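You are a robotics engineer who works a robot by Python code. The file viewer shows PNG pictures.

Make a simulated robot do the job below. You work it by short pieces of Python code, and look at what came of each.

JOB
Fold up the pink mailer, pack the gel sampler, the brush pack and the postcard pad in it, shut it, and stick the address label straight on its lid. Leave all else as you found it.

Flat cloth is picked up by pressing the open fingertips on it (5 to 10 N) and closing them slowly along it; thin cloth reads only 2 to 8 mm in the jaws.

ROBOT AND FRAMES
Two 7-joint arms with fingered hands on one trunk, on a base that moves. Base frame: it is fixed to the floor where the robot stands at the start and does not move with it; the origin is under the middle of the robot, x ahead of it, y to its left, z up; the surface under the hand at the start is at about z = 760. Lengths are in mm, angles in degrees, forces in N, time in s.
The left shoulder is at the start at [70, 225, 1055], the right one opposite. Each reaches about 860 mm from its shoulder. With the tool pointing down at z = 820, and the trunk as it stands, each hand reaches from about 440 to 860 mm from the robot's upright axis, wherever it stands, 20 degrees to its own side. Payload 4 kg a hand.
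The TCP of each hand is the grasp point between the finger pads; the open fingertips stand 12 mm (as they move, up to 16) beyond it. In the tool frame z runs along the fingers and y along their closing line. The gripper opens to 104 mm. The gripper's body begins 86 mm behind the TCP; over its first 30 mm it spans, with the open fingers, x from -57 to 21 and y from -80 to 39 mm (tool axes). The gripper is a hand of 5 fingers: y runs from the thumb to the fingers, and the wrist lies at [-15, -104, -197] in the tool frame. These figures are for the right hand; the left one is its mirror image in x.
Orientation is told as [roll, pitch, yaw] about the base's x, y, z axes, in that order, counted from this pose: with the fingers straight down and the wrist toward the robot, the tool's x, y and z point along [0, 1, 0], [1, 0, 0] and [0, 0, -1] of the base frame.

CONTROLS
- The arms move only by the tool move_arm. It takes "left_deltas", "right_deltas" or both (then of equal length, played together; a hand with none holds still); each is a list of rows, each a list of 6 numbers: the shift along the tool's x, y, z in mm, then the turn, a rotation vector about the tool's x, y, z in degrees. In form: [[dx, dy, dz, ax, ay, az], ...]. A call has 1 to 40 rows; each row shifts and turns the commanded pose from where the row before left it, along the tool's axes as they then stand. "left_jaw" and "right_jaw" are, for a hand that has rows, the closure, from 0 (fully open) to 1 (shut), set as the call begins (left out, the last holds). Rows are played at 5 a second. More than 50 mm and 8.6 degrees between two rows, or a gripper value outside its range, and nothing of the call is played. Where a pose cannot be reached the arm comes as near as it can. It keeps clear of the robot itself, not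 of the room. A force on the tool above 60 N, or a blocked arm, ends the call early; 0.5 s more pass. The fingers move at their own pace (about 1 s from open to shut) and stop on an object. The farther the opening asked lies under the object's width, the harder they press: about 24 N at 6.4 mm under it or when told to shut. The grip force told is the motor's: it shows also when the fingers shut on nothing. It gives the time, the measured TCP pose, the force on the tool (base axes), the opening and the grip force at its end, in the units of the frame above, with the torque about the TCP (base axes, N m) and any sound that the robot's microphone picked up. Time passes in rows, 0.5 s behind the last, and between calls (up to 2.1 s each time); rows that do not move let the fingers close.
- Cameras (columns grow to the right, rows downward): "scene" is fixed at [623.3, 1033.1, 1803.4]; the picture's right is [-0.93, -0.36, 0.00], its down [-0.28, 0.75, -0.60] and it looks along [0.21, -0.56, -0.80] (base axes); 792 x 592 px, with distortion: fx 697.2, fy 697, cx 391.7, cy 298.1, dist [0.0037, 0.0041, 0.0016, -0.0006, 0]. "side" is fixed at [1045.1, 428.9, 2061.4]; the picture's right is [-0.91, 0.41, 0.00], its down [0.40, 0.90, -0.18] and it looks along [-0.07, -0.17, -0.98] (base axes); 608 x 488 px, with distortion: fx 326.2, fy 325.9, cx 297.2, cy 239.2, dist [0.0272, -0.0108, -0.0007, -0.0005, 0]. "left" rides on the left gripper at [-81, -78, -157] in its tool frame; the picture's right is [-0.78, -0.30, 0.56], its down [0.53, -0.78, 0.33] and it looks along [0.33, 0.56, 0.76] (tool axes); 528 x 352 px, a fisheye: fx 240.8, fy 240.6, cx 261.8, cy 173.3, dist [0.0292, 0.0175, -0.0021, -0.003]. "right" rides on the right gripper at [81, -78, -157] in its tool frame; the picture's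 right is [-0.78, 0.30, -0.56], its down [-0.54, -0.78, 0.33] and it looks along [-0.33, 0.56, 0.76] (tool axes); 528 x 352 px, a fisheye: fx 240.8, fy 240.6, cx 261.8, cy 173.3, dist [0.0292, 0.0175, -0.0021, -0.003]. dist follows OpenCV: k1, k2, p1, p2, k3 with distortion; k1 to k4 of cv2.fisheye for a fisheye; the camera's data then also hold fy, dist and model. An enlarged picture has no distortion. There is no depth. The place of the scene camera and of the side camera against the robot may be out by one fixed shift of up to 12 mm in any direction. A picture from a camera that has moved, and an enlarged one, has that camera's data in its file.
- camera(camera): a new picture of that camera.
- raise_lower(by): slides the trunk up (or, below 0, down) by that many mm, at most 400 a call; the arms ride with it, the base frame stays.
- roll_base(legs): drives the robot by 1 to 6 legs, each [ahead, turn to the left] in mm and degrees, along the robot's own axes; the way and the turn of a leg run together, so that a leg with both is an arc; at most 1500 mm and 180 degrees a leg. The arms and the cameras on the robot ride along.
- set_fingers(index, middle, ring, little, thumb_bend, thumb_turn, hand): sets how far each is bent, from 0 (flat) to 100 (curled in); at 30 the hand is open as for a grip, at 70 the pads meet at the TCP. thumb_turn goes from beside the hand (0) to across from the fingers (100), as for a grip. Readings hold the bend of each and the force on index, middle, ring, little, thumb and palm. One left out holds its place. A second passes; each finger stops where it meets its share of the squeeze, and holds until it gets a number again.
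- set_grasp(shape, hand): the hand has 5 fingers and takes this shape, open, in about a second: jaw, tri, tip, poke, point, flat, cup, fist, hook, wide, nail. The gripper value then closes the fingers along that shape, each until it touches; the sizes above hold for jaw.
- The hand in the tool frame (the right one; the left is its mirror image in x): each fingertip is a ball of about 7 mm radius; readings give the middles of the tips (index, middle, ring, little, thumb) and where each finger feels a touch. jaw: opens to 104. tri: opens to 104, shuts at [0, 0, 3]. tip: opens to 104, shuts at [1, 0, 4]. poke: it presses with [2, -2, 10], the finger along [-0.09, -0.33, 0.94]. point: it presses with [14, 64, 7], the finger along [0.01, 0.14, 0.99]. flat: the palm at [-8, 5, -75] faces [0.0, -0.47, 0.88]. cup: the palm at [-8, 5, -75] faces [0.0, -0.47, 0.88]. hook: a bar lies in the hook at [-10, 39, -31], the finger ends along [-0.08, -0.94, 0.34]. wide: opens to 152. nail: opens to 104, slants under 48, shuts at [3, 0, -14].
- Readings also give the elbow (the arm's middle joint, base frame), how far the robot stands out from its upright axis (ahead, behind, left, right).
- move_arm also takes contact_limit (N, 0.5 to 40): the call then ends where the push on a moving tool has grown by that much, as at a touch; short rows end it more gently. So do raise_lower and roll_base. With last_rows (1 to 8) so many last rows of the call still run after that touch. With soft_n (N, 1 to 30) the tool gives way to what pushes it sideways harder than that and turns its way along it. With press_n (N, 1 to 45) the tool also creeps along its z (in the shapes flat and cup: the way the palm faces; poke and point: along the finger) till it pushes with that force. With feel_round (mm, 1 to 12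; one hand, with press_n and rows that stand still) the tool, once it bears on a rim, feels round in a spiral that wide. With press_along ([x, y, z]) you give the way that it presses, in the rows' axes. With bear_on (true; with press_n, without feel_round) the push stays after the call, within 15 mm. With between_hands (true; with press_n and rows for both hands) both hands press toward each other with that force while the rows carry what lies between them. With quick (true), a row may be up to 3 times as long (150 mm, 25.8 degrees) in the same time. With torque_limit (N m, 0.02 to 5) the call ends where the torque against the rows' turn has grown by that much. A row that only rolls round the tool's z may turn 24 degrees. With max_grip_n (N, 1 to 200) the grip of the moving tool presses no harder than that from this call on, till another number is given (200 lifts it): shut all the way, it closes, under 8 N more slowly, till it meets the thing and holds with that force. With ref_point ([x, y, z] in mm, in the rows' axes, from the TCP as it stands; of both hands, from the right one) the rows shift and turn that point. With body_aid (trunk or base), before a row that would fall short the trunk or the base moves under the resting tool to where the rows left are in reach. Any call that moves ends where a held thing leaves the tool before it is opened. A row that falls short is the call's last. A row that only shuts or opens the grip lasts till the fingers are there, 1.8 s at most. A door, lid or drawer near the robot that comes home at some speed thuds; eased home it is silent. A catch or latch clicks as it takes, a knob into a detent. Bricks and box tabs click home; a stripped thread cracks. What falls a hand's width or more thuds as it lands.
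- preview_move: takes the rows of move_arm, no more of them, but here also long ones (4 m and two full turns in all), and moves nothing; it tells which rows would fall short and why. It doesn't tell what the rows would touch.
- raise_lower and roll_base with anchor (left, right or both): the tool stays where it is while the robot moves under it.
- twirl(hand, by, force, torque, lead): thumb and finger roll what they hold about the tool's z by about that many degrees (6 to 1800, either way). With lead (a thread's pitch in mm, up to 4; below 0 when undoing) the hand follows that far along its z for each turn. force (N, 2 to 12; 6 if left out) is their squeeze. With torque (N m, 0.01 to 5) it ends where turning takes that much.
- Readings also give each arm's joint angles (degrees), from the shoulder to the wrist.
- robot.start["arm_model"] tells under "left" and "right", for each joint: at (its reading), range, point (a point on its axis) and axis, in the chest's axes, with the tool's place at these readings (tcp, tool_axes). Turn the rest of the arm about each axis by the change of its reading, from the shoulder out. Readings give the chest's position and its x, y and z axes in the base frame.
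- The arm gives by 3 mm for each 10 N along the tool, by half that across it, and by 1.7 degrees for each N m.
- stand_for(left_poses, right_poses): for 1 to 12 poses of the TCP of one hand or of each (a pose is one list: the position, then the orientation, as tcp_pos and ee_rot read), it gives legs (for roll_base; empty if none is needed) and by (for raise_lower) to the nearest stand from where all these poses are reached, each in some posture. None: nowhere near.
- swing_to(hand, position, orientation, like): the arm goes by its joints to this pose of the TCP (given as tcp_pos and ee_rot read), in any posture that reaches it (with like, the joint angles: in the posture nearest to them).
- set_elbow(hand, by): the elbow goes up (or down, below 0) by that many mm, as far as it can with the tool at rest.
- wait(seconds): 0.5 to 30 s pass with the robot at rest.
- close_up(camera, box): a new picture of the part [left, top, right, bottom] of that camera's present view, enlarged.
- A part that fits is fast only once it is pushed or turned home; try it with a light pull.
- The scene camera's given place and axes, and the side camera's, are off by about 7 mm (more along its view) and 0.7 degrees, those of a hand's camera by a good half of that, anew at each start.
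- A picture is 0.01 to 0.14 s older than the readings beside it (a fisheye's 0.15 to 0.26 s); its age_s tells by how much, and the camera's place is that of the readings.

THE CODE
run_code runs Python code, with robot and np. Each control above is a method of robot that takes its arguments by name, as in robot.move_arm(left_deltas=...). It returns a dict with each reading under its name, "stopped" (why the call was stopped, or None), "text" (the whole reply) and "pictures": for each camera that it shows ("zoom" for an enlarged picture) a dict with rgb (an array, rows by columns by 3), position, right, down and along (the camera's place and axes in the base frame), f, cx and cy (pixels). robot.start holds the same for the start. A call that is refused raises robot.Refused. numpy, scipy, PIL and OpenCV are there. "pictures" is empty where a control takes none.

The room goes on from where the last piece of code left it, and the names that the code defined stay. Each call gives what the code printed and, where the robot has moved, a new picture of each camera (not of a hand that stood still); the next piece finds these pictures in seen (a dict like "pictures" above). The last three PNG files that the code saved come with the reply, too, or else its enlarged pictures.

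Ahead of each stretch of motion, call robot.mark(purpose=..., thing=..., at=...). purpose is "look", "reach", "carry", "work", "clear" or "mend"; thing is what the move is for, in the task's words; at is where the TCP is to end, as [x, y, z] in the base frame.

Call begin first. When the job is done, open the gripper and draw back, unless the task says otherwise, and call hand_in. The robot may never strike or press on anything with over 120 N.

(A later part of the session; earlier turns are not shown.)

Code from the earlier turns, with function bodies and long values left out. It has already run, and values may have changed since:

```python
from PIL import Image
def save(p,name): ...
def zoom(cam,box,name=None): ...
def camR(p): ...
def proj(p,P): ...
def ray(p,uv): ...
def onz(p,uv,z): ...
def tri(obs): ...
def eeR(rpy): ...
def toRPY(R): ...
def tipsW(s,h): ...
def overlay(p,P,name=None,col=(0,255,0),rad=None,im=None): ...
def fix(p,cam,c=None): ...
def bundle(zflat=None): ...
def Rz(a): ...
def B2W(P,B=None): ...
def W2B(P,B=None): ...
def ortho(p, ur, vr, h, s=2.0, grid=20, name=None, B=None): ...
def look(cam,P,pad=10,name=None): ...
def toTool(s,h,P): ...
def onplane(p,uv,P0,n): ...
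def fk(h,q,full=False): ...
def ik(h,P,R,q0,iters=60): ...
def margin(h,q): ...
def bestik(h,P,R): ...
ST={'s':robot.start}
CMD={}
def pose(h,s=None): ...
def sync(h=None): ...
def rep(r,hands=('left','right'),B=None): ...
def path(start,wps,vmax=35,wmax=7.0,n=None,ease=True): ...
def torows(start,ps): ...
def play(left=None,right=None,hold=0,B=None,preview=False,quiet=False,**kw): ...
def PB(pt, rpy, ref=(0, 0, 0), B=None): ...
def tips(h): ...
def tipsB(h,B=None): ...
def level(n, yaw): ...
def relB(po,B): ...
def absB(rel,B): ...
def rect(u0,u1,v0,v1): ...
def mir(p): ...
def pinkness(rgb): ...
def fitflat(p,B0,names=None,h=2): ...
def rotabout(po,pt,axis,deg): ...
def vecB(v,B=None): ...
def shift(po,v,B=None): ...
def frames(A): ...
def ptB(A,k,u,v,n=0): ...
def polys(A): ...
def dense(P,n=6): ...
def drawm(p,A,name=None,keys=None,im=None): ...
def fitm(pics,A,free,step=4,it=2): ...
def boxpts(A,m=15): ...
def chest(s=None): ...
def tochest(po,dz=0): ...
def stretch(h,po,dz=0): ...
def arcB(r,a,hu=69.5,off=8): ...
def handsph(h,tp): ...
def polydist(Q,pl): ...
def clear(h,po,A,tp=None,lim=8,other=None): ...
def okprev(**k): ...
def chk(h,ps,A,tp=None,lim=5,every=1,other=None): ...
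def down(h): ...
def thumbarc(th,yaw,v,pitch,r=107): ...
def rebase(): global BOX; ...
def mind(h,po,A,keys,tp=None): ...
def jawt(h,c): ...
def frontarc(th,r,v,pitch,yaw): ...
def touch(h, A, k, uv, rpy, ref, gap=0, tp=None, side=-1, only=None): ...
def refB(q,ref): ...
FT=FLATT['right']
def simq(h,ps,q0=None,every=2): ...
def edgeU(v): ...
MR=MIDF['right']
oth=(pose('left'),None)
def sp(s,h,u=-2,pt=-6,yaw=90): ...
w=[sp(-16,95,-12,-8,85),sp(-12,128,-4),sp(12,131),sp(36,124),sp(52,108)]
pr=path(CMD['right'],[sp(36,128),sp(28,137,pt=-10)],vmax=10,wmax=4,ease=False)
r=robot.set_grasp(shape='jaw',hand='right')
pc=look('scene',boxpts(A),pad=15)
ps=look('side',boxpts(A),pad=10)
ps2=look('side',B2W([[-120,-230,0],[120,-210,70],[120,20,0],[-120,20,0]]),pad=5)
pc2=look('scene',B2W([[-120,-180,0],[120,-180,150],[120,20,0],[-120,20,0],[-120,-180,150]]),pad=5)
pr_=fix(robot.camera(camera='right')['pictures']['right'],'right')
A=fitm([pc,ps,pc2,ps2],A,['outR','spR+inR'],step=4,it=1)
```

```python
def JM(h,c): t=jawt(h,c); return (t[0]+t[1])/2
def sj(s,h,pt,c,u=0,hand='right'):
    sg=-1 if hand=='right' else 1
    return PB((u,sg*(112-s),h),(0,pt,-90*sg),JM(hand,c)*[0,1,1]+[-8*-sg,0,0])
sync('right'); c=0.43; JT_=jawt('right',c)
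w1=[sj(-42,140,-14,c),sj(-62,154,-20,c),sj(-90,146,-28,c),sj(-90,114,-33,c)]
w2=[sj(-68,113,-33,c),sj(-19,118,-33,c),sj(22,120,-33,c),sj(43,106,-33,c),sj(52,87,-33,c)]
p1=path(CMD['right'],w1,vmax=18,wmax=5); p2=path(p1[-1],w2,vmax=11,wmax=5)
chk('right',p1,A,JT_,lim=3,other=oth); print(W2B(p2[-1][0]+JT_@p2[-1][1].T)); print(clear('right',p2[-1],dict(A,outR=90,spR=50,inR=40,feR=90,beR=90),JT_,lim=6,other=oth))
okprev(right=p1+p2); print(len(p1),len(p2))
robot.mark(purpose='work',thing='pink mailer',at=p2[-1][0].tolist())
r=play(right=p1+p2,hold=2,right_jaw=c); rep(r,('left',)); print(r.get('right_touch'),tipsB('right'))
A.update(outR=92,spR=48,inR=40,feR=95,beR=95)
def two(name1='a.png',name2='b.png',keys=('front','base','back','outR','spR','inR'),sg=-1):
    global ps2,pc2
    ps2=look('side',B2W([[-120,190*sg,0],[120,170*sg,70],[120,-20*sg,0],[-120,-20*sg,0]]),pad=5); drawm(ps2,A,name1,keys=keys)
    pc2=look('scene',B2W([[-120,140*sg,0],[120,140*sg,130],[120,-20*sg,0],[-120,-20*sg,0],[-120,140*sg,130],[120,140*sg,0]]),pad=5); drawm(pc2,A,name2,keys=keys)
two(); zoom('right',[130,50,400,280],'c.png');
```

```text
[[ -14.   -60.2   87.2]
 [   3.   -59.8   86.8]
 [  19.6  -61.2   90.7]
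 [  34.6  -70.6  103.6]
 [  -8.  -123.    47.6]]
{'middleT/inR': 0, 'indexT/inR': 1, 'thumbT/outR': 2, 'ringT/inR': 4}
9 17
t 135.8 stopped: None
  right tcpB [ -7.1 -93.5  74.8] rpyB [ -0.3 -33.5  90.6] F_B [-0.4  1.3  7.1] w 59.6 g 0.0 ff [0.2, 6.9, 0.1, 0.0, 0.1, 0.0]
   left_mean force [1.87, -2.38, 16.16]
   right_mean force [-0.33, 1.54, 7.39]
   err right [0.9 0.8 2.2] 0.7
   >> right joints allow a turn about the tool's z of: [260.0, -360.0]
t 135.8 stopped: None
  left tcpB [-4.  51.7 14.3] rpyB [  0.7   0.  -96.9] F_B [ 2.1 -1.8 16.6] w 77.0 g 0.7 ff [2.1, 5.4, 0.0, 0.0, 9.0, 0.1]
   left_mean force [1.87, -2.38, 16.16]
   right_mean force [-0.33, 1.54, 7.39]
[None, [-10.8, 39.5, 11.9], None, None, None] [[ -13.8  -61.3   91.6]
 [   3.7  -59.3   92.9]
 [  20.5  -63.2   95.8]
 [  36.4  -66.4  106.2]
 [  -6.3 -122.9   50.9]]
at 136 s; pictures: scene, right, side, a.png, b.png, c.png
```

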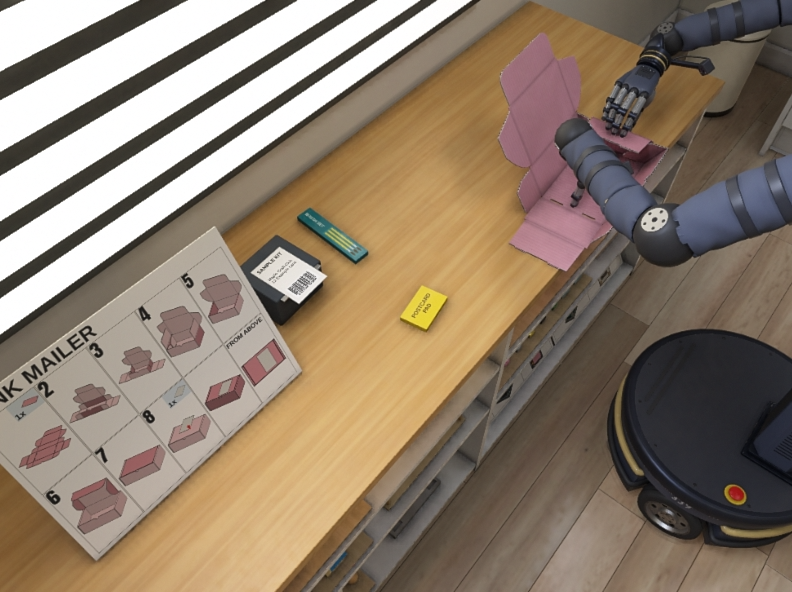

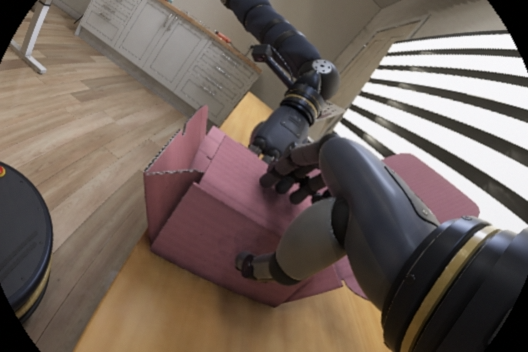

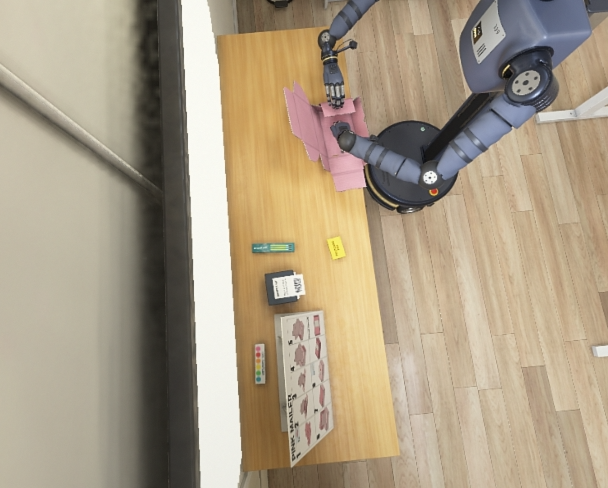

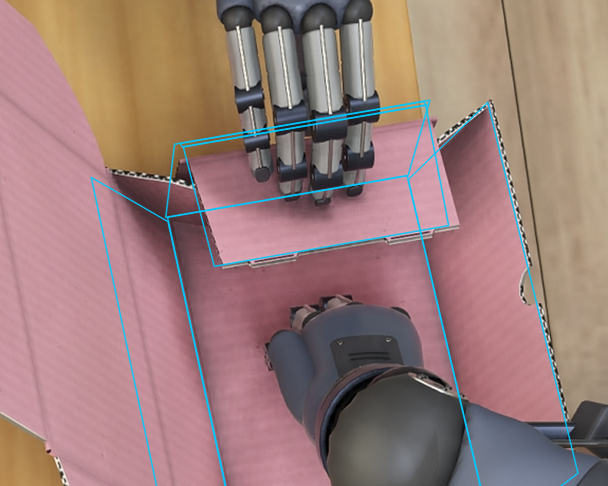

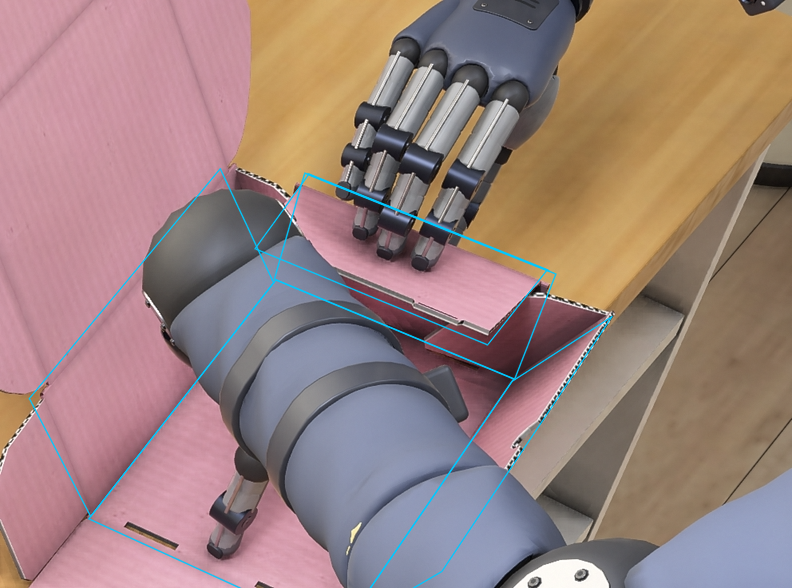

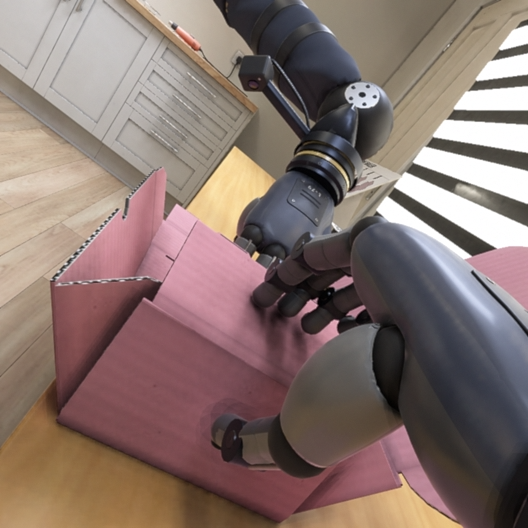

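```python
A.update(outR=50,spR=22,inR=20,feR=64,beR=64,front=60,back=54); oth=(pose('left'),None)
cR=0.3; JR=jawt('right',cR)
for u in(-50,-56,-62):
    q=PB((u,-48,20),(0,8,8)); print(u,W2B(q[0]+JR@q[1].T)[[0,1,4]].tolist(),clear('right',q,dict(A,front=89,back=90),JR,lim=8,other=oth),int(bestik('right',*tochest(q))[0]))
w=[sj(44,108,-33,c),sj(20,124,-33,c),sj(-25,124,-32,c),sj(-62,128,-28,c),sj(-66,165,-12,c),PB((-45,-140,165),(0,2,55)),PB((-78,-62,125),(0,8,15)),PB((-80,-48,75),(0,8,8)),PB((-60,-48,48),(0,8,8)),PB((-56,-48,26),(0,8,8))]
p1=path(CMD['right'],w[:4],vmax=14,wmax=5); p2=path(p1[-1],w[4:],vmax=24,wmax=7)
chk('right',p2,A,JR,lim=4,other=oth); simq('right',p1+p2,every=6); print(len(p1),len(p2))
print(robot.preview_move(right_deltas=torows(CMD['right'],p1+p2))['text'])
```

```text
-50 [[-9.07776450932633, -36.18978943114118, 8.19652725825722], [-6.808294867541173, -53.03790500616947, 7.503339610138141], [-94.20429567734963, -54.212508611926005, 21.40619359129255]] {'thenar/front': -7, 'thumbM/front': -4, 'indexT/base': -1, 'middleT/base': -1, 'indexT/table': 1, 'middleT/table': 1, 'ringT/base': 2} 39
-56 [[-15.077764509326308, -36.189789431141186, 8.19652725825722], [-12.808294867541147, -53.037905006169474, 7.503339610138141], [-100.20429567734959, -54.21250861192602, 21.40619359129255]] {'indexT/base': -1, 'middleT/base': -1, 'thenar/front': -1, 'indexT/table': 1, 'middleT/table': 1, 'ringT/base': 2, 'thumbM/front': 2} 38
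-62 [[-21.077764509326286, -36.189789431141165, 8.19652725825722], [-18.80829486754113, -53.03790500616945, 7.503339610138141], [-106.20429567734958, -54.212508611926, 21.40619359129255]] {'indexT/base': -1, 'middleT/base': -1, 'indexT/table': 1, 'middleT/table': 1, 'ringT/base': 2, 'thenar/front': 4, 'ringT/table': 4} 38
right 0 {'middleT/inR': 4}
right 17 {'thumbM/front': -5, 'thumbT/front': -3, 'indexM/OTHER middleP': 15}
right 18 {'thumbM/front': -9, 'thumbT/front': 2, 'indexM/OTHER middleP': 10}
right 19 {'thumbM/front': -7, 'indexP/OTHER middleP': 9}
0 True [53, 33, -81, 62, -32, 58, 73]
6 True [55, 40, -81, 65, -31, 63, 74]
12 True [60, 46, -83, 67, -35, 66, 78]
18 True [85, 52, -108, 103, -77, 33, 149]
24 False [11, 1, -19, 116, -164, 96, 172]
30 False [4, -3, -14, 99, -164, 74, 172]
31 False [4, -3, -14, 98, -164, 72, 172]
12 20
right hand would fall short: row 25, 26, 27, 28, 29 (row 25: joint 5, 7 at its end (1 is at the shoulder); short by 14.0 mm and 6.0 degrees; another posture of the arm reaches the last pose; with body_aid the robot looks for a place from which the rows are in reach)
right fingertips at the last pose, as now bent (base frame): [[565.0, -183.0, 775.0], [566.0, -200.0, 775.0], [563.0, -216.0, 779.0], [565.0, -232.0, 791.0], [491.0, -182.0, 787.0]]
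at 136 s; pictures: scene, side
```

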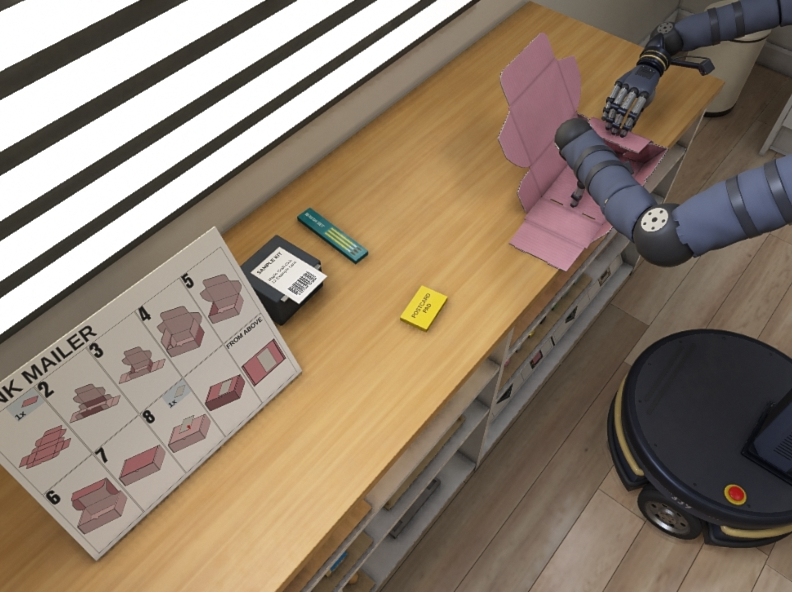

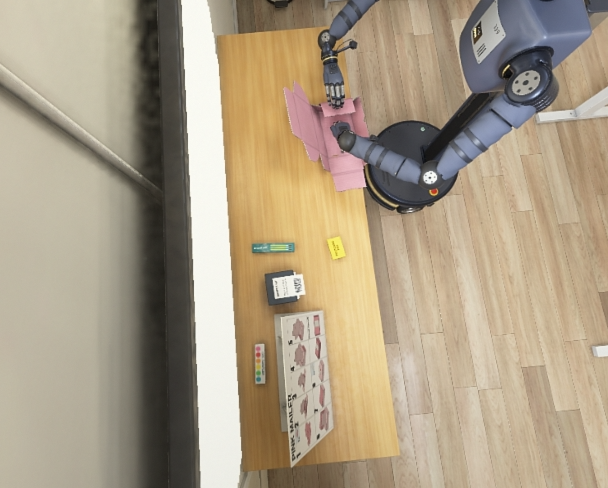

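```python
def simend(h,ps,q0=None):
    q=np.array(ST['s'][h+'_joint angles'] if q0 is None else q0,float); okk=True; m=99
    for po in ps:
        q,ok=ik(h,*tochest(po),q); okk&=ok; m=min(m,margin(h,q))
    return okk,round(m),np.round(q).astype(int).tolist()
for pt1,pt2,y2 in[(-30,-30,55),(-35,-40,55),(-35,-45,40),(-35,-50,50),(-40,-55,60)]:
    w2=[sj(-66,175,pt1,c),PB((-60,-190,190),(0,pt2,y2)),PB((-85,-110,165),(0,pt2*0.5,20)),PB((-82,-56,105),(0,4,10)),PB((-82,-52,70),(0,8,8)),PB((-62,-52,46),(0,8,8)),PB((-56,-52,26),(0,8,8))]
    p2=path(p1[-1],w2,vmax=26,wmax=7.5)
    print(pt1,pt2,y2,len(p2),simend('right',p1+p2),robot.preview_move(right_deltas=torows(CMD['right'],p1+p2))['text'][:110])
```

```text
-30 -30 55 20 (True, 5, [85, 12, -134, 99, 35, -50, 109]) every row is in reach
right fingertips at the last pose, as now bent (base frame): [[564.0, -187.0, 776.0], [5
-35 -40 55 21 (True, 11, [47, 25, -84, 99, 22, -70, 68]) every row is in reach
right fingertips at the last pose, as now bent (base frame): [[564.0, -187.0, 776.0], [5
-35 -45 40 22 (True, 11, [20, 15, -50, 99, 7, -78, 39]) every row is in reach
right fingertips at the last pose, as now bent (base frame): [[564.0, -187.0, 776.0], [5
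-35 -50 50 22 (True, 12, [17, 12, -46, 99, 5, -78, 35]) every row is in reach
right fingertips at the last pose, as now bent (base frame): [[564.0, -187.0, 776.0], [5
-40 -55 60 23 (True, 12, [15, 10, -43, 99, 3, -78, 32]) every row is in reach
right fingertips at the last pose, as now bent (base frame): [[564.0, -187.0, 776.0], [5
at 136 s; pictures: scene, side
```

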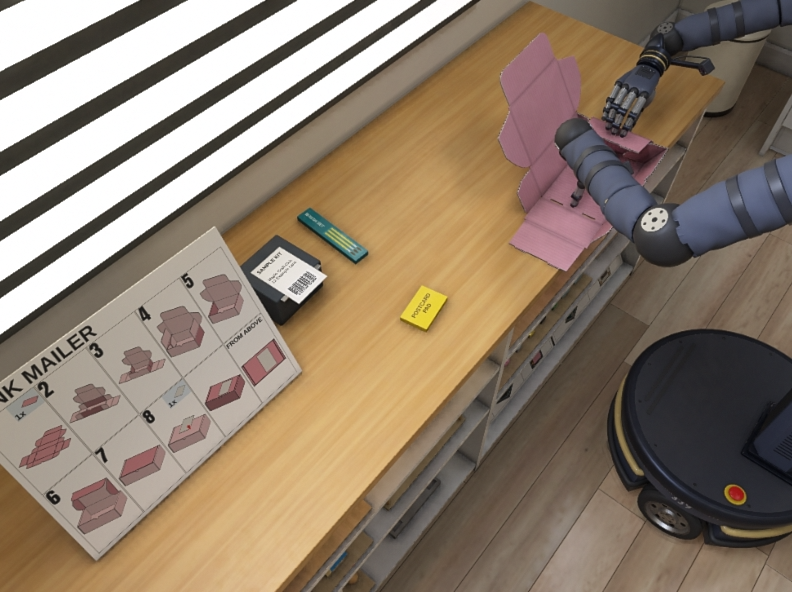

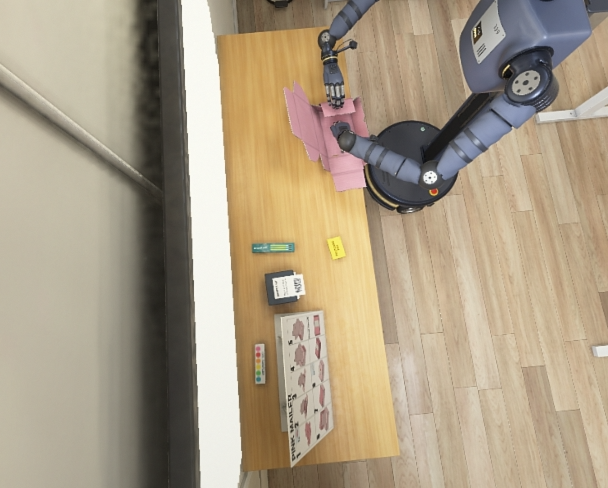

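```python
w2=[sj(-66,178,-35,c),PB((-60,-190,190),(0,-45,40)),PB((-85,-110,165),(0,-22,20)),PB((-84,-60,105),(0,4,10)),PB((-84,-56,70),(0,8,8)),PB((-64,-56,46),(0,8,8)),PB((-56,-56,27),(0,8,8))]
p2=path(p1[-1],w2,vmax=26,wmax=7.5); chk('right',p2,A,JR,lim=4,other=oth); okprev(right=p1+p2)
robot.mark(purpose='mend',thing='pink mailer',at=p2[-1][0].tolist())
r=play(right=p1,quiet=True); r=play(right=p2,right_jaw=cR,hold=1); rep(r,('left',)); print(tipsB('right'),r['right_joint angles'],r.get('right_touch'))
A.update(front=88)
pc=look('scene',boxpts(A),pad=15); ps=look('side',boxpts(A),pad=10)
A=fitm([pc,ps],A,['du','dv','yaw','front','back','outR'],step=3,it=1); drawm(pc,A,'a.png'); drawm(ps,A,'b.png');
```

```text
right 19 {'thumbM/front': -4, 'thumbT/front': 3}
right 20 {'thumbM/front': -8, 'thumbT/front': 3, 'indexM/OTHER middleP': 18}
right 21 {'thumbM/front': -6, 'indexP/OTHER middleP': 16}
   >> right joints allow a turn about the tool's z of: [270.0, -360.0]
t 143.6 stopped: None
  right tcpB [-57.1 -56.7  26.4] rpyB [-0.3  7.9  8.2] F_B [-1.8 -0.1  0.3] w 73.5 g 0.1 ff [0.1, 0.0, 0.1, 0.1, 2.0, 0.1]
   err right [-1.1 -0.7 -0.6] 0.4
   >> right joints allow a turn about the tool's z of: [60.0, -200.0]
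t 143.6 stopped: None
  left tcpB [-4.1 51.7 14.3] rpyB [  0.6   0.  -97. ] F_B [ 0.8 -1.9 14. ] w 77.1 g 0.2 ff [1.9, 5.2, 0.0, 0.0, 8.0, 0.0]
[[ -16.2  -45.    16.2]
 [ -13.6  -61.2   16. ]
 [ -10.1  -76.8   20.3]
 [  -8.4  -91.8   32.7]
 [-102.   -63.1   29.8]] [19.8, 15.3, -49.3, 100.0, 7.3, -78.0, 38.1] [None, None, None, None, [-0.3, -38.6, -40.9]]
{'pitch': 0.0, 'dh': 0.0, 'du': -0.3, 'front': 83.4, 'dv': 0.5, 'yaw': -0.1, 'back': 54.8, 'lid': 1.5, 'outL': 0.1, 'outR': 45.4, 'duR': 2.9, 'feR': 64.0, 'beR': 64.0, 'spR': 22.0, 'inR': 20.0}
at 144 s; pictures: scene, right, side, a.png, b.png
```

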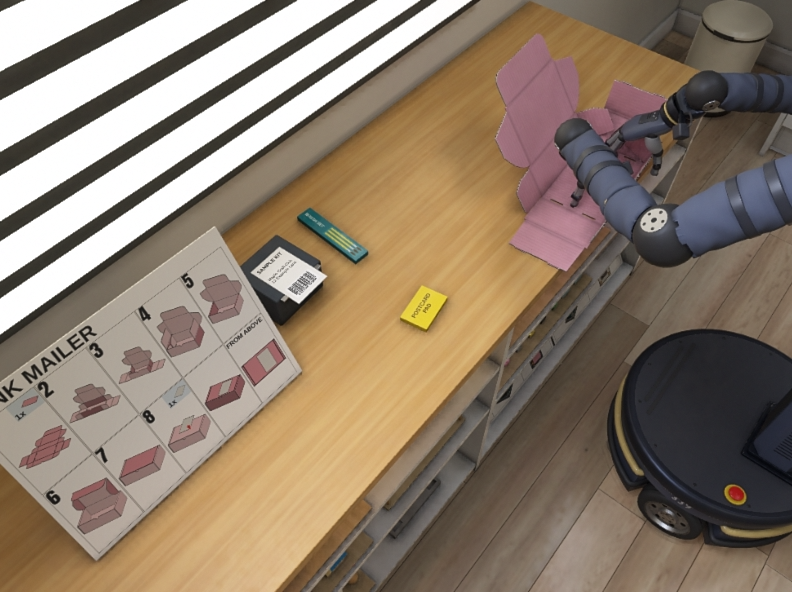

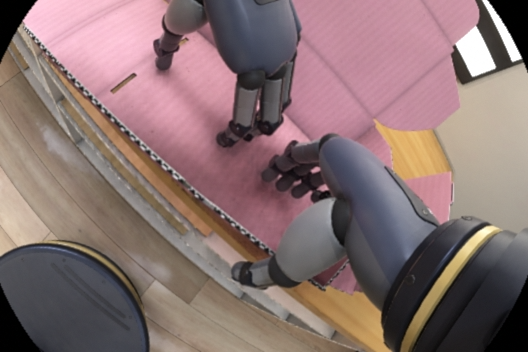

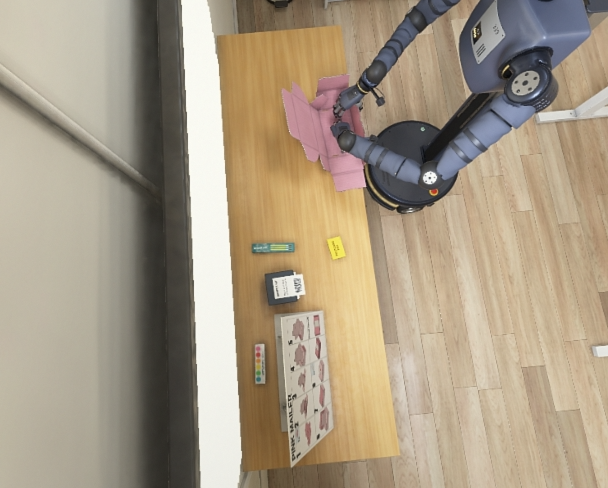

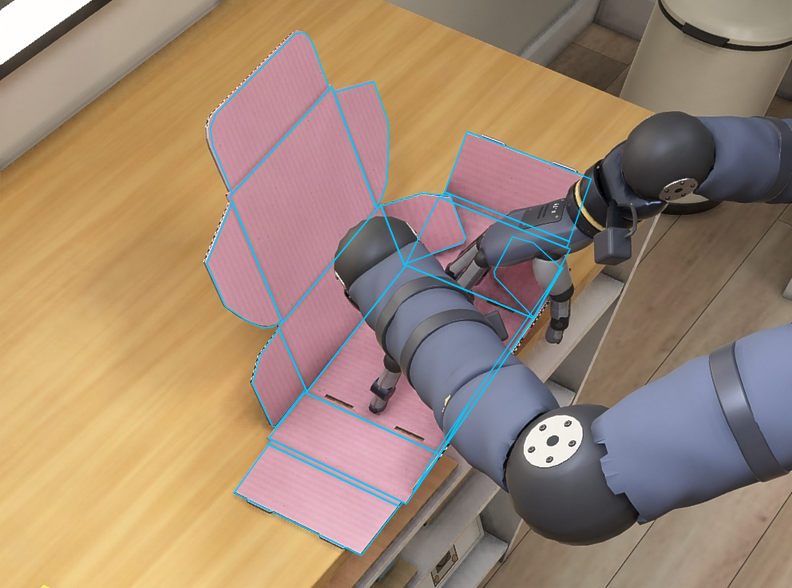

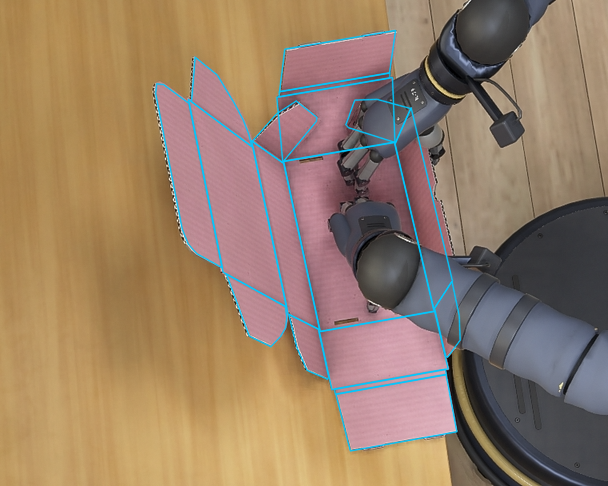

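```python
rebase(); sync('right')
robot.mark(purpose='work',thing='pink mailer',at=shift(CMD['right'],(0,0,-7))[0].tolist())
r=play(right=path(CMD['right'],[shift(CMD['right'],(-1,0,-5))],n=3,ease=False),hold=6,press_n=15,press_along=down('right'),bear_on=True); print(tipsB('right'))
assert r['right_contact_force'][2]>9
sync('left'); othR=(pose('right'),None)
w=[shift(CMD['left'],(0,6,45)),PB((0,125,120),(0,3,-60)),PB((15,190,125),(0,10,-15)),PB((25,205,115),(0,14,3))]
pl=path(CMD['left'],w,vmax=26,wmax=7.5); chk('left',pl[1:],A,lim=5,other=othR); print(simend('left',pl)); okprev(left=pl)
robot.mark(purpose='reach',thing='pink mailer',at=pl[-1][0].tolist())
r=play(left=pl); r=robot.set_grasp(shape='wide',hand='left'); rep(r); print(tips('left'))
```

```text
BOX TB [611.8  49.5   0. ] 5.07
t 145.9 stopped: None
  right tcpB [-56.5 -57.8  20.5] rpyB [-0.1  6.2  8.2] F_B [-4.8 -1.8 15.8] w 76.2 g 7.1 ff [7.6, 6.2, 0.0, 0.0, 3.0, 0.0]
   left_mean force [2.23, -1.18, 15.61]
   right_mean force [-3.51, -0.76, 15.3]
   err right [ 1.2 -0.6 -0.9] 1.7
   >> right joints allow a turn about the tool's z of: [60.0, -170.0]
[[ -15.   -46.    10.6]
 [ -12.8  -62.2   11.4]
 [  -9.3  -77.8   15.6]
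 [  -8.   -92.9   28. ]
 [-101.3  -63.6   21.3]]
left 0 {'middleP/OTHER indexP': 17}
(True, 33, [38, 45, -50, 103, 39, -82, 52])
t 150.6 stopped: None
  left tcpB [ 24.8 206.3 105.5] rpyB [ 0.5 14.8  2.8] F_B [-0.7  0.3  0.8] w 78.8 g 0.0 ff [0.0, 0.0, 0.0, 0.1, 0.0, 0.1]
   err left [-0.2  1.3 -9.5] 1.0
   >> left joints allow a turn about the tool's z of: [150.0, -140.0]
t 151.5 stopped: None
  left tcpB [ 25.  206.2 105.5] rpyB [ 0.5 14.8  2.8] F_B [-0.8  0.1  0.2] w 150.3 g 0.1 ff [0.1, 0.1, 0.0, 0.1, 0.1, 0.0]
  right tcpB [-53.  -57.   18.2] rpyB [0.2 6.  8.3] F_B [ 2.4  0.2 15. ] w 53.9 g 0.2 ff [14.2, 0.0, 0.1, 0.0, 0.9, 0.0]
[[ -5.9  81.4 -13.5]
 [ 10.5  79.3 -10.1]
 [ 28.1  78.7 -13. ]
 [ 45.8  74.1 -33.7]
 [ -0.3 -83.  -14.4]]
at 151 s; pictures: scene, right, left, side
```

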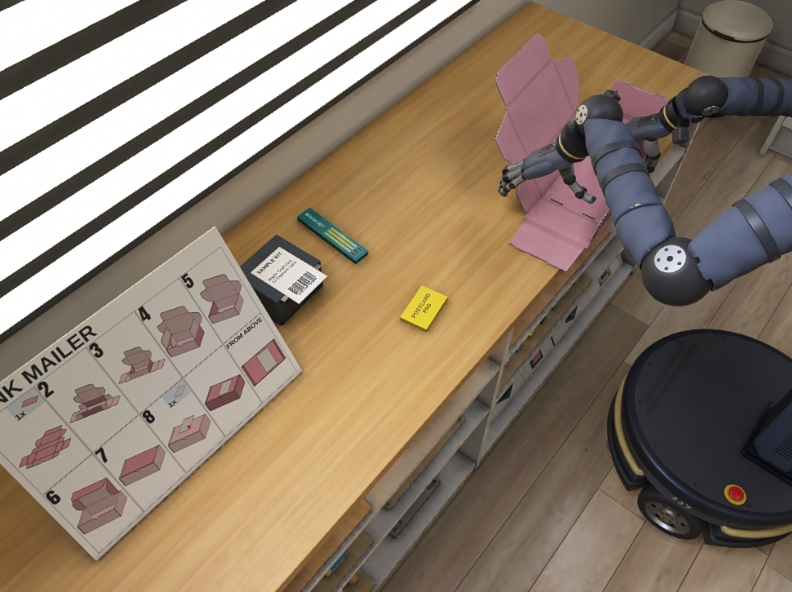

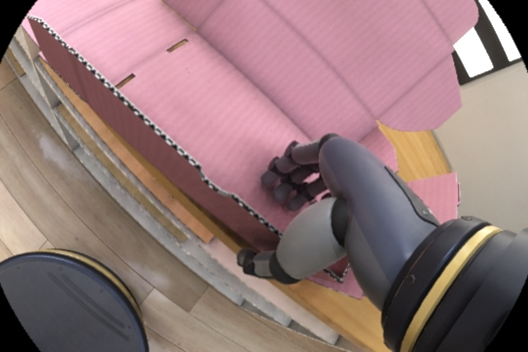

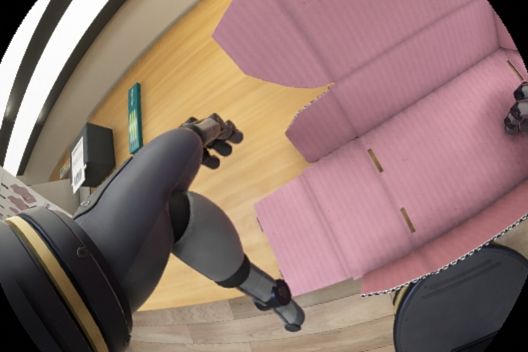

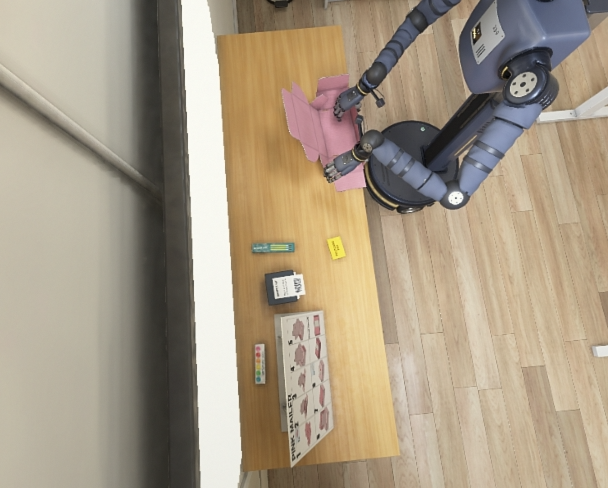

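```python
sync('left'); print(tips('right'),tipsB('right'))
pc=look('scene',boxpts(A),pad=15); ps=look('side',boxpts(A),pad=10); pl_=fix(seen['left'],'left')
A=fitm([pc,ps],A,['du','dv','yaw','front','back'],step=3,it=2); drawm(pc,A,'a.png'); drawm(ps,A,'b.png'); drawm(pl_,A,'c.png');
```

```text
[[  4.9  39.5   3.3]
 [-11.4  30.9   2.5]
 [-26.6  28.3   0.6]
 [-42.5  31.1 -11.7]
 [ -1.  -33.4   3.5]] [[-15.2 -46.5  10.8]
 [-21.2 -63.9  12.4]
 [-21.4 -79.3  14.6]
 [-15.1 -94.5  26.4]
 [-86.1 -62.9  18.2]]
{'pitch': 0.0, 'dh': 0.0, 'du': 0.2, 'front': 84.6, 'dv': -0.7, 'yaw': -0.0, 'back': 54.5, 'lid': 1.5, 'outL': 0.1, 'outR': 45.4, 'duR': 2.9, 'feR': 64.0, 'beR': 64.0, 'spR': 22.0, 'inR': 20.0}
at 151 s; pictures: a.png, b.png, c.png
```

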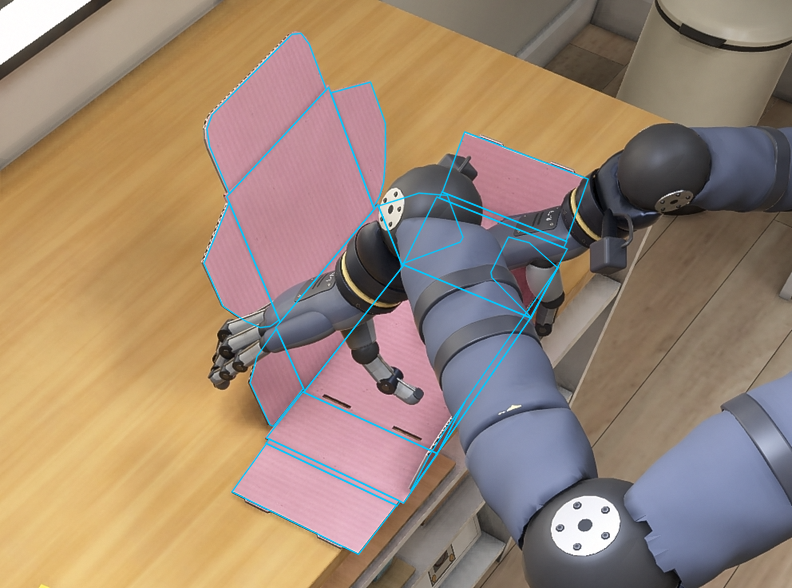

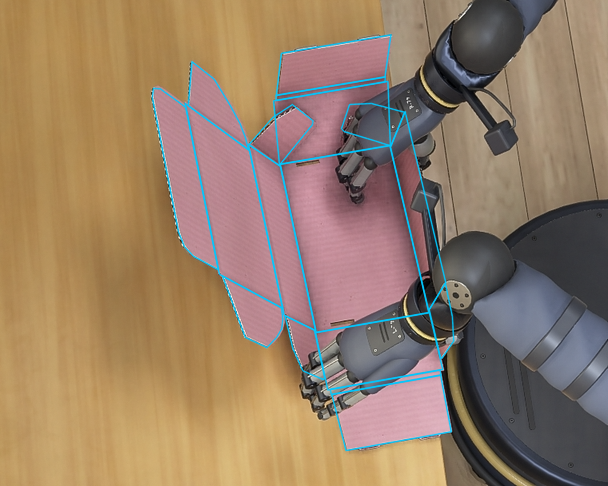

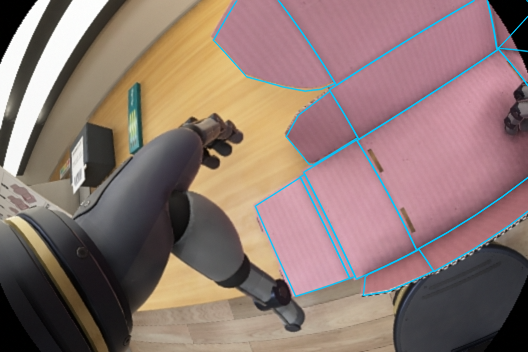

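```python
rebase(); WT=tips('left').copy(); WI=WT[0].copy(); othR=(pose('right'),None); A.update(front=86)
wH=[]
for b,pt,rr_,gap in[(54.5,17,56,7),(60,16,55,0),(72,15,54,0),(84,14,53,0),(91,13,52,0),(91,6,52,0),(89,0,52,0)]:
    AA=dict(A,back=b,beL=0 if gap else 7); q=touch('left',AA,'beL',(69.5+rr_,144),(4,pt,5),WI,gap,WT); wH.append(q)
    print(b,refB(q,WI),refB(q,WT[4]),clear('left',q,AA,WT,lim=7,other=othR))
```

```text
BOX TB [612.1  48.9   0. ] 5.03
54.5 [126.4 144.   29.2] [-30.3 135.8  78.5] {'indexP/duL': -7, 'indexM/duL': -7, 'middleP/duL': 0, 'indexM/beL': 5, 'middleM/duL': 6}
60 [112.3 146.4  39.8] [-45.3 138.2  86.4] {'indexP/duL': -3, 'indexM/duL': -3, 'indexM/beL': 0, 'middleP/duL': 4, 'middleM/duL': 4, 'middleM/beL': 7}
72 [ 98.2 145.8  48.4] [-60.1 137.5  92.2] {'indexP/duL': -6, 'indexM/duL': -6, 'indexM/beL': 0, 'middleP/duL': 0, 'middleM/duL': 3, 'middleM/beL': 4}
84 [ 83.7 145.3  52.8] [-75.4 137.   93.8] {'indexP/duL': -10, 'indexM/duL': -10, 'middleP/duL': -4, 'indexM/beL': 0, 'middleM/beL': 2, 'middleT/beL': 3, 'ringT/beL': 4}
91 [ 75.8 145.1  53.1] [-84.  136.7  91.4] {'indexP/duL': -9, 'indexM/duL': -9, 'middleP/duL': -7, 'indexM/beL': 0, 'middleT/beL': 1, 'middleM/beL': 2, 'ringT/beL': 3}
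91 [ 77.8 145.4  53.2] [-85.4 136.7  71.6] {'indexP/duL': -9, 'indexM/duL': -9, 'middleP/duL': -3, 'indexM/beL': 0, 'middleM/beL': 2, 'thumbM/feL': 4, 'thumbT/feL': 4}
89 [ 83.6 145.9  52.8] [-80.7 137.   54.1] {'thumbM/feL': -8, 'indexP/duL': -7, 'indexM/duL': -7, 'thumbT/feL': -1, 'middleP/duL': -1, 'indexM/beL': 0, 'middleM/duL': 4}
at 151 s; pictures: none, as the robot has not moved
```

```python
for roll,v,yaw in[(-15,146,8),(-25,144,8),(-15,152,10),(-25,150,12),(0,158,12)]:
    print('roll',roll,'v',v,'yaw',yaw)
    for b,pt,rr_,gap in[(54.5,12,58,5),(72,12,57,0),(88,11,56,0),(90,0,55,0)]:
        AA=dict(A,back=b,beL=0 if gap else 8); q=touch('left',AA,'beL',(69.5+rr_,v),(roll,pt,yaw),WI,gap,WT)
        print('  ',b,refB(q,WI),refB(q,WT[4]),clear('left',q,AA,WT,lim=4,other=othR))
```

```text
roll -15 v 146 yaw 8
   54.5 [127.2 146.   31.1] [-32.9 129.2  64.7] {'indexM/beL': 4}
   72 [ 96.9 147.8  52. ] [-63.3 131.   85.7] {'indexM/beL': 0, 'middleM/beL': 2, 'ringM/beL': 4}
   88 [ 78.7 147.4  56.7] [-82.  130.5  87.5] {'indexP/duL': -1, 'indexM/duL': -1, 'indexM/beL': 0, 'middleM/beL': 1, 'middleT/beL': 1, 'ringT/beL': 2, 'ringM/beL': 3}
   90 [ 78.8 147.7  56. ] [-84.8 130.4  55.4] {'thumbM/feL': -6, 'indexM/beL': 0, 'middleM/beL': 1, 'indexP/duL': 2, 'indexM/duL': 2, 'thumbT/feL': 3, 'ringM/beL': 3}
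roll -25 v 144 yaw 8
   54.5 [128.  144.   30.5] [-32.3 127.   63.2] {'indexM/beL': 3}
   72 [ 97.1 145.8  52. ] [-63.2 128.8  84.6] {'indexM/beL': 0, 'middleM/beL': 2, 'ringM/beL': 2}
   88 [ 80.5 145.6  56.6] [-80.4 128.5  86.5] {'ringM/beL': 0, 'indexM/beL': 1, 'middleM/beL': 1, 'ringT/beL': 1, 'middleT/beL': 2, 'indexP/duL': 3}
   90 [ 79.1 145.7  56. ] [-84.5 128.2  54.4] {'thumbM/feL': -6, 'indexM/beL': 0, 'middleM/beL': 1, 'ringM/beL': 1, 'thumbT/feL': 3, 'ringT/beL': 4}
roll -15 v 152 yaw 10
   54.5 [126. 152.  32.] [-33.5 129.6  65.6] {'indexM/beL': 3}
   72 [ 95.6 153.7  52.4] [-63.8 131.3  86.1] {'indexM/beL': 0, 'middleM/beL': 2}
   88 [ 78.4 153.4  56.7] [-81.6 130.9  87.5] {'indexM/beL': 1, 'middleT/beL': 1, 'middleM/beL': 2, 'indexP/duL': 3, 'indexM/duL': 4}
   90 [ 77.9 153.6  56. ] [-84.9 130.6  55.4] {'thumbM/feL': -6, 'indexM/beL': 0, 'middleM/beL': 1, 'thumbT/feL': 4, 'middleT/beL': 4}
roll -25 v 150 yaw 12
   54.5 [126.8 150.   31.4] [-32.  121.8  64. ] {'indexM/beL': 4}
   72 [ 96.4 151.8  52.2] [-62.4 123.6  84.9] {'indexM/beL': 0, 'middleM/beL': 1}
   88 [ 79.7 151.6  56.7] [-79.6 123.3  86.5] {'middleM/beL': 0, 'indexM/beL': 1, 'middleT/beL': 1, 'ringT/beL': 1, 'ringM/beL': 4}
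   90 [ 78.2 151.6  56. ] [-83.7 122.8  54.4] {'thumbM/feL': -7, 'indexM/beL': 0, 'middleM/beL': 0, 'thumbT/feL': 2, 'middleT/beL': 3, 'ringM/beL': 4, 'ringT/beL': 4}
roll 0 v 158 yaw 12
   54.5 [123.9 158.   33.4] [-34.3 130.1  68.5] {'indexM/beL': 3}
   72 [ 93.9 159.5  53. ] [-64.4 131.6  88.1] {'indexM/beL': 0, 'middleT/beL': 3, 'middleM/beL': 4}
   88 [ 77.6 159.3  56.8] [-81.3 131.3  89. ] {'indexP/duL': -2, 'indexM/duL': -1, 'middleT/beL': 1, 'indexM/beL': 2}
   90 [ 76.6 159.5  56. ] [-85.4 130.8  56.9] {'thumbM/feL': -6, 'indexM/beL': 0, 'indexP/duL': 2, 'indexM/duL': 2, 'middleT/beL': 3, 'thumbT/feL': 4, 'middleM/beL': 4}
at 151 s; pictures: none, as the robot has not moved
```

```python
wH=[PB((128,198,48),(-16,13,7),WI)]
for b,pt,rr_,gap in[(54.5,12,57,6),(62,12,56,0),(74,12,56,0),(86,12,55,0),(92,10,55,0)]:
    AA=dict(A,back=b,beL=0 if gap else 8); wH.append(touch('left',AA,'beL',(69.5+rr_,147),(-20,pt,9),WI,gap,WT))
wH+= [PB((74,148.5,56),(-20,5,9),WI),PB((75.5,148.5,55),(-20,0,9),WI)]
p1=path(CMD['left'],wH[:2],vmax=18,wmax=5); p2=path(p1[-1],wH[2:],vmax=8,wmax=3)
chk('left',p1,A,WT,lim=3,other=othR)
for q in wH[-3:]: print(refB(q,WI),refB(q,WT[4]),clear('left',q,dict(A,back=90,beL=10),WT,lim=3,other=othR))
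okprev(left=p1+p2); print(len(p1),len(p2))
robot.mark(purpose='work',thing='pink mailer',at=p2[-1][0].tolist())
r=play(left=p1+p2,hold=2); rep(r,('right',)); print(r.get('left_touch'),tipsB('left'))
A.update(back=88,front=88,beL=8,feL=3)
pc=look('scene',boxpts(A),pad=15); ps=look('side',boxpts(A),pad=10)
A=fitm([pc,ps],A,['du','dv','yaw','front','back'],step=3,it=2); drawm(pc,A,'a.png'); drawm(ps,A,'b.png'); zoom('left',[150,60,400,340],'c.png');
```

```text
[ 75.7 148.5  56.3] [-85.2 128.7  83.7] {'indexM/beL': 0, 'middleM/beL': 1, 'middleT/beL': 2, 'ringT/beL': 2, 'ringM/beL': 3}
[ 74.  148.5  56. ] [-88.7 128.4  69.3] {'indexM/beL': -2, 'middleM/beL': -1, 'middleT/beL': 1, 'ringT/beL': 1, 'ringM/beL': 2, 'thumbM/feL': 3}
[ 75.5 148.5  55. ] [-87.7 128.3  53.9] {'thumbM/feL': -6, 'indexM/beL': -2, 'middleM/beL': 0, 'middleT/beL': 3, 'ringM/beL': 3}
9 13
t 156.7 stopped: stopped in row 24 (right hand): the held thing left the tool; the commanded pose is now the measured one
  left tcpB [ -4.4 137.1  50.4] rpyB [-20.4   2.1   8.8] F_B [-1.  -0.1  5.2] w 151.1 g 0.0 ff [1.2, 0.0, 0.1, 0.0, 5.2, 0.0]
   left_mean force [-0.84, 4.15, 19.2]
   right_mean force [-1.01, -1.75, 15.54]
   err left [ 0.6  0.4 10.1] 2.1
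   >> left joints allow a turn about the tool's z of: [50.0, -80.0]
   >> stopped in row 24 (right hand): the held thing left the tool; the commanded pose is now the measured one
t 156.7 stopped: stopped in row 24 (right hand): the held thing left the tool; the commanded pose is now the measured one
  right tcpB [-55.2 -57.4  19.8] rpyB [0.2 5.9 8.4] F_B [-3.9 -0.8 17.5] w 69.8 g 0.1 ff [14.2, 3.6, 0.0, 0.0, 0.0, 0.1]
   left_mean force [-0.84, 4.15, 19.2]
   right_mean force [-1.01, -1.75, 15.54]
[[-7.6, 74.9, -21.1], None, None, None, [2.3, -67.4, -18.2]] [[ 77.1 149.3  62.8]
 [ 75.8 165.4  57.1]
 [ 74.2 182.   52.7]
 [ 63.2 203.2  66.3]
 [-87.9 129.5  67.6]]
{'pitch': 0.0, 'dh': 0.0, 'du': -1.1, 'front': 87.5, 'dv': -0.3, 'yaw': -0.1, 'back': 81.8, 'lid': 1.5, 'outL': 0.1, 'outR': 45.4, 'duR': 2.9, 'feR': 64.0, 'beR': 64.0, 'spR': 22.0, 'inR': 20.0, 'beL': 8.0, 'feL': 3.0}
at 157 s; pictures: scene, right, left, side, a.png, b.png, c.png
```

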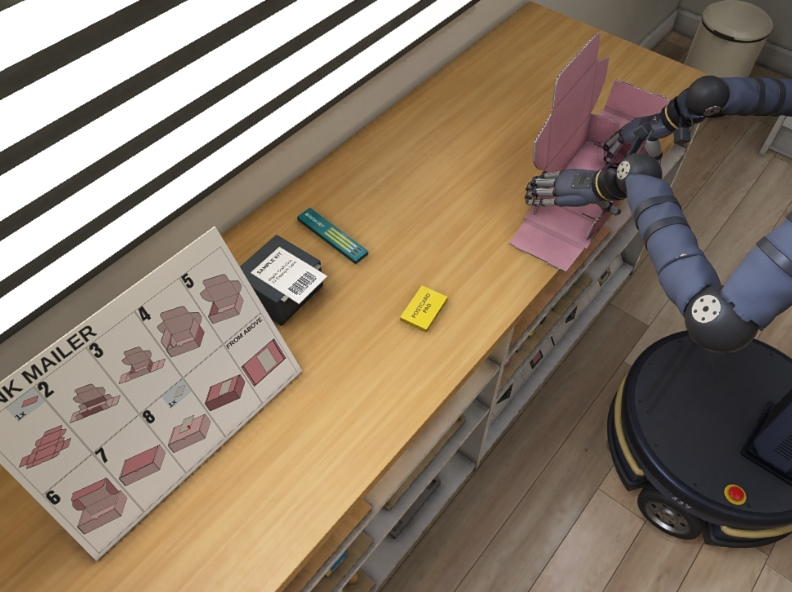

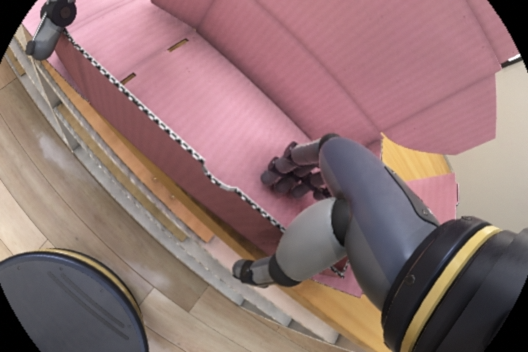

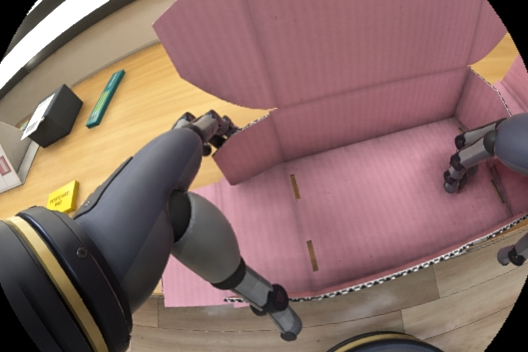

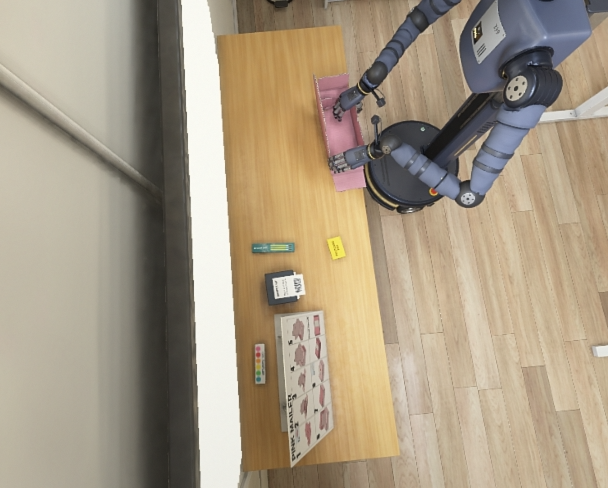

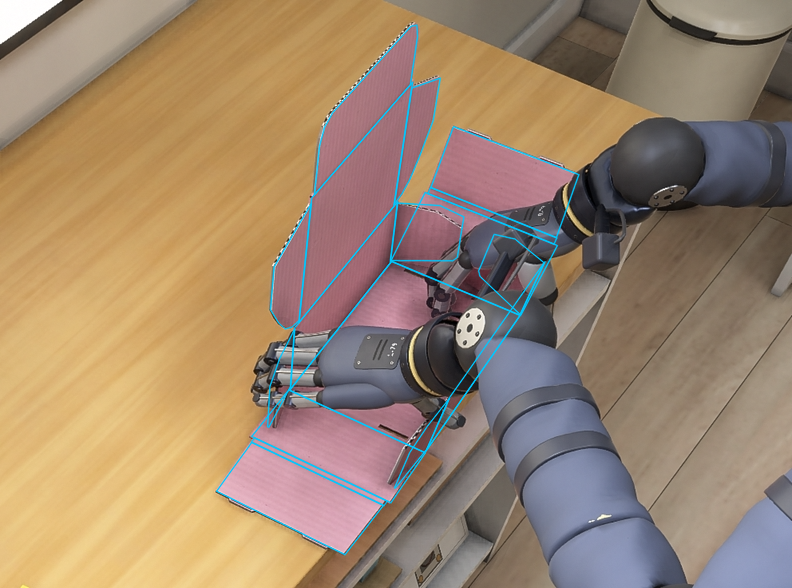

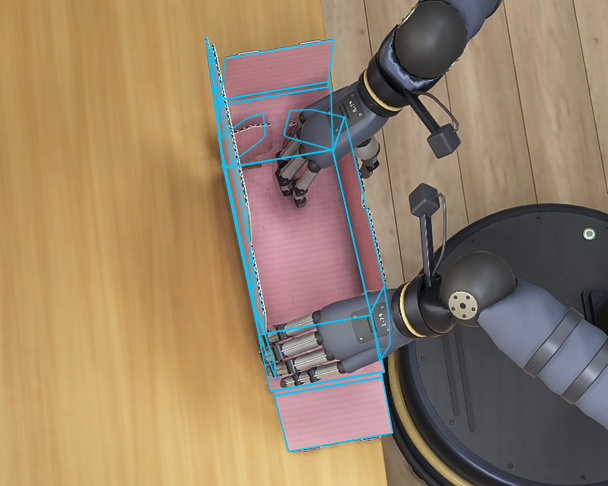

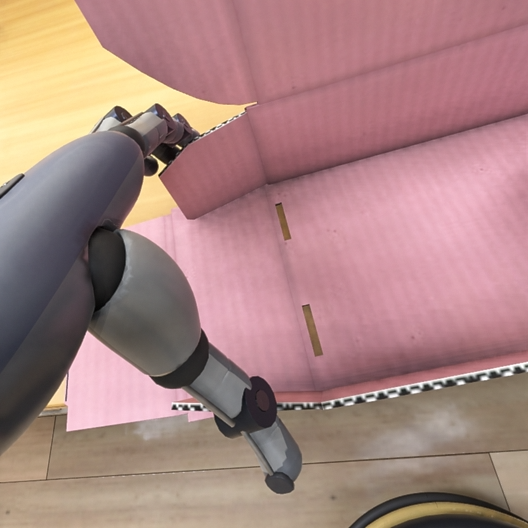

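```python
rebase(); sync()
pz=look('side',B2W([[-100,90,0],[110,90,70],[110,220,0],[-100,220,70]]),pad=5)
pl2=fix(zoom('left',[190,90,320,200]),'left')
ims=[drawm(pl2,dict(A,beL=e),keys=['back','beL','base']) for e in(10,25)]
Image.fromarray(np.hstack(ims)).save('a.png'); drawm(pz,dict(A,beL=15),'b.png',keys=['back','beL','front','feL'])
pc3=look('scene',B2W([[-100,90,0],[110,90,110],[110,220,0],[-100,220,70]]),pad=5); drawm(pc3,dict(A,beL=15),'c.png',keys=['back','beL','front','feL']);
```

```text
BOX TB [611.   48.5   0. ] 4.89
at 157 s; pictures: a.png, b.png, c.png
```

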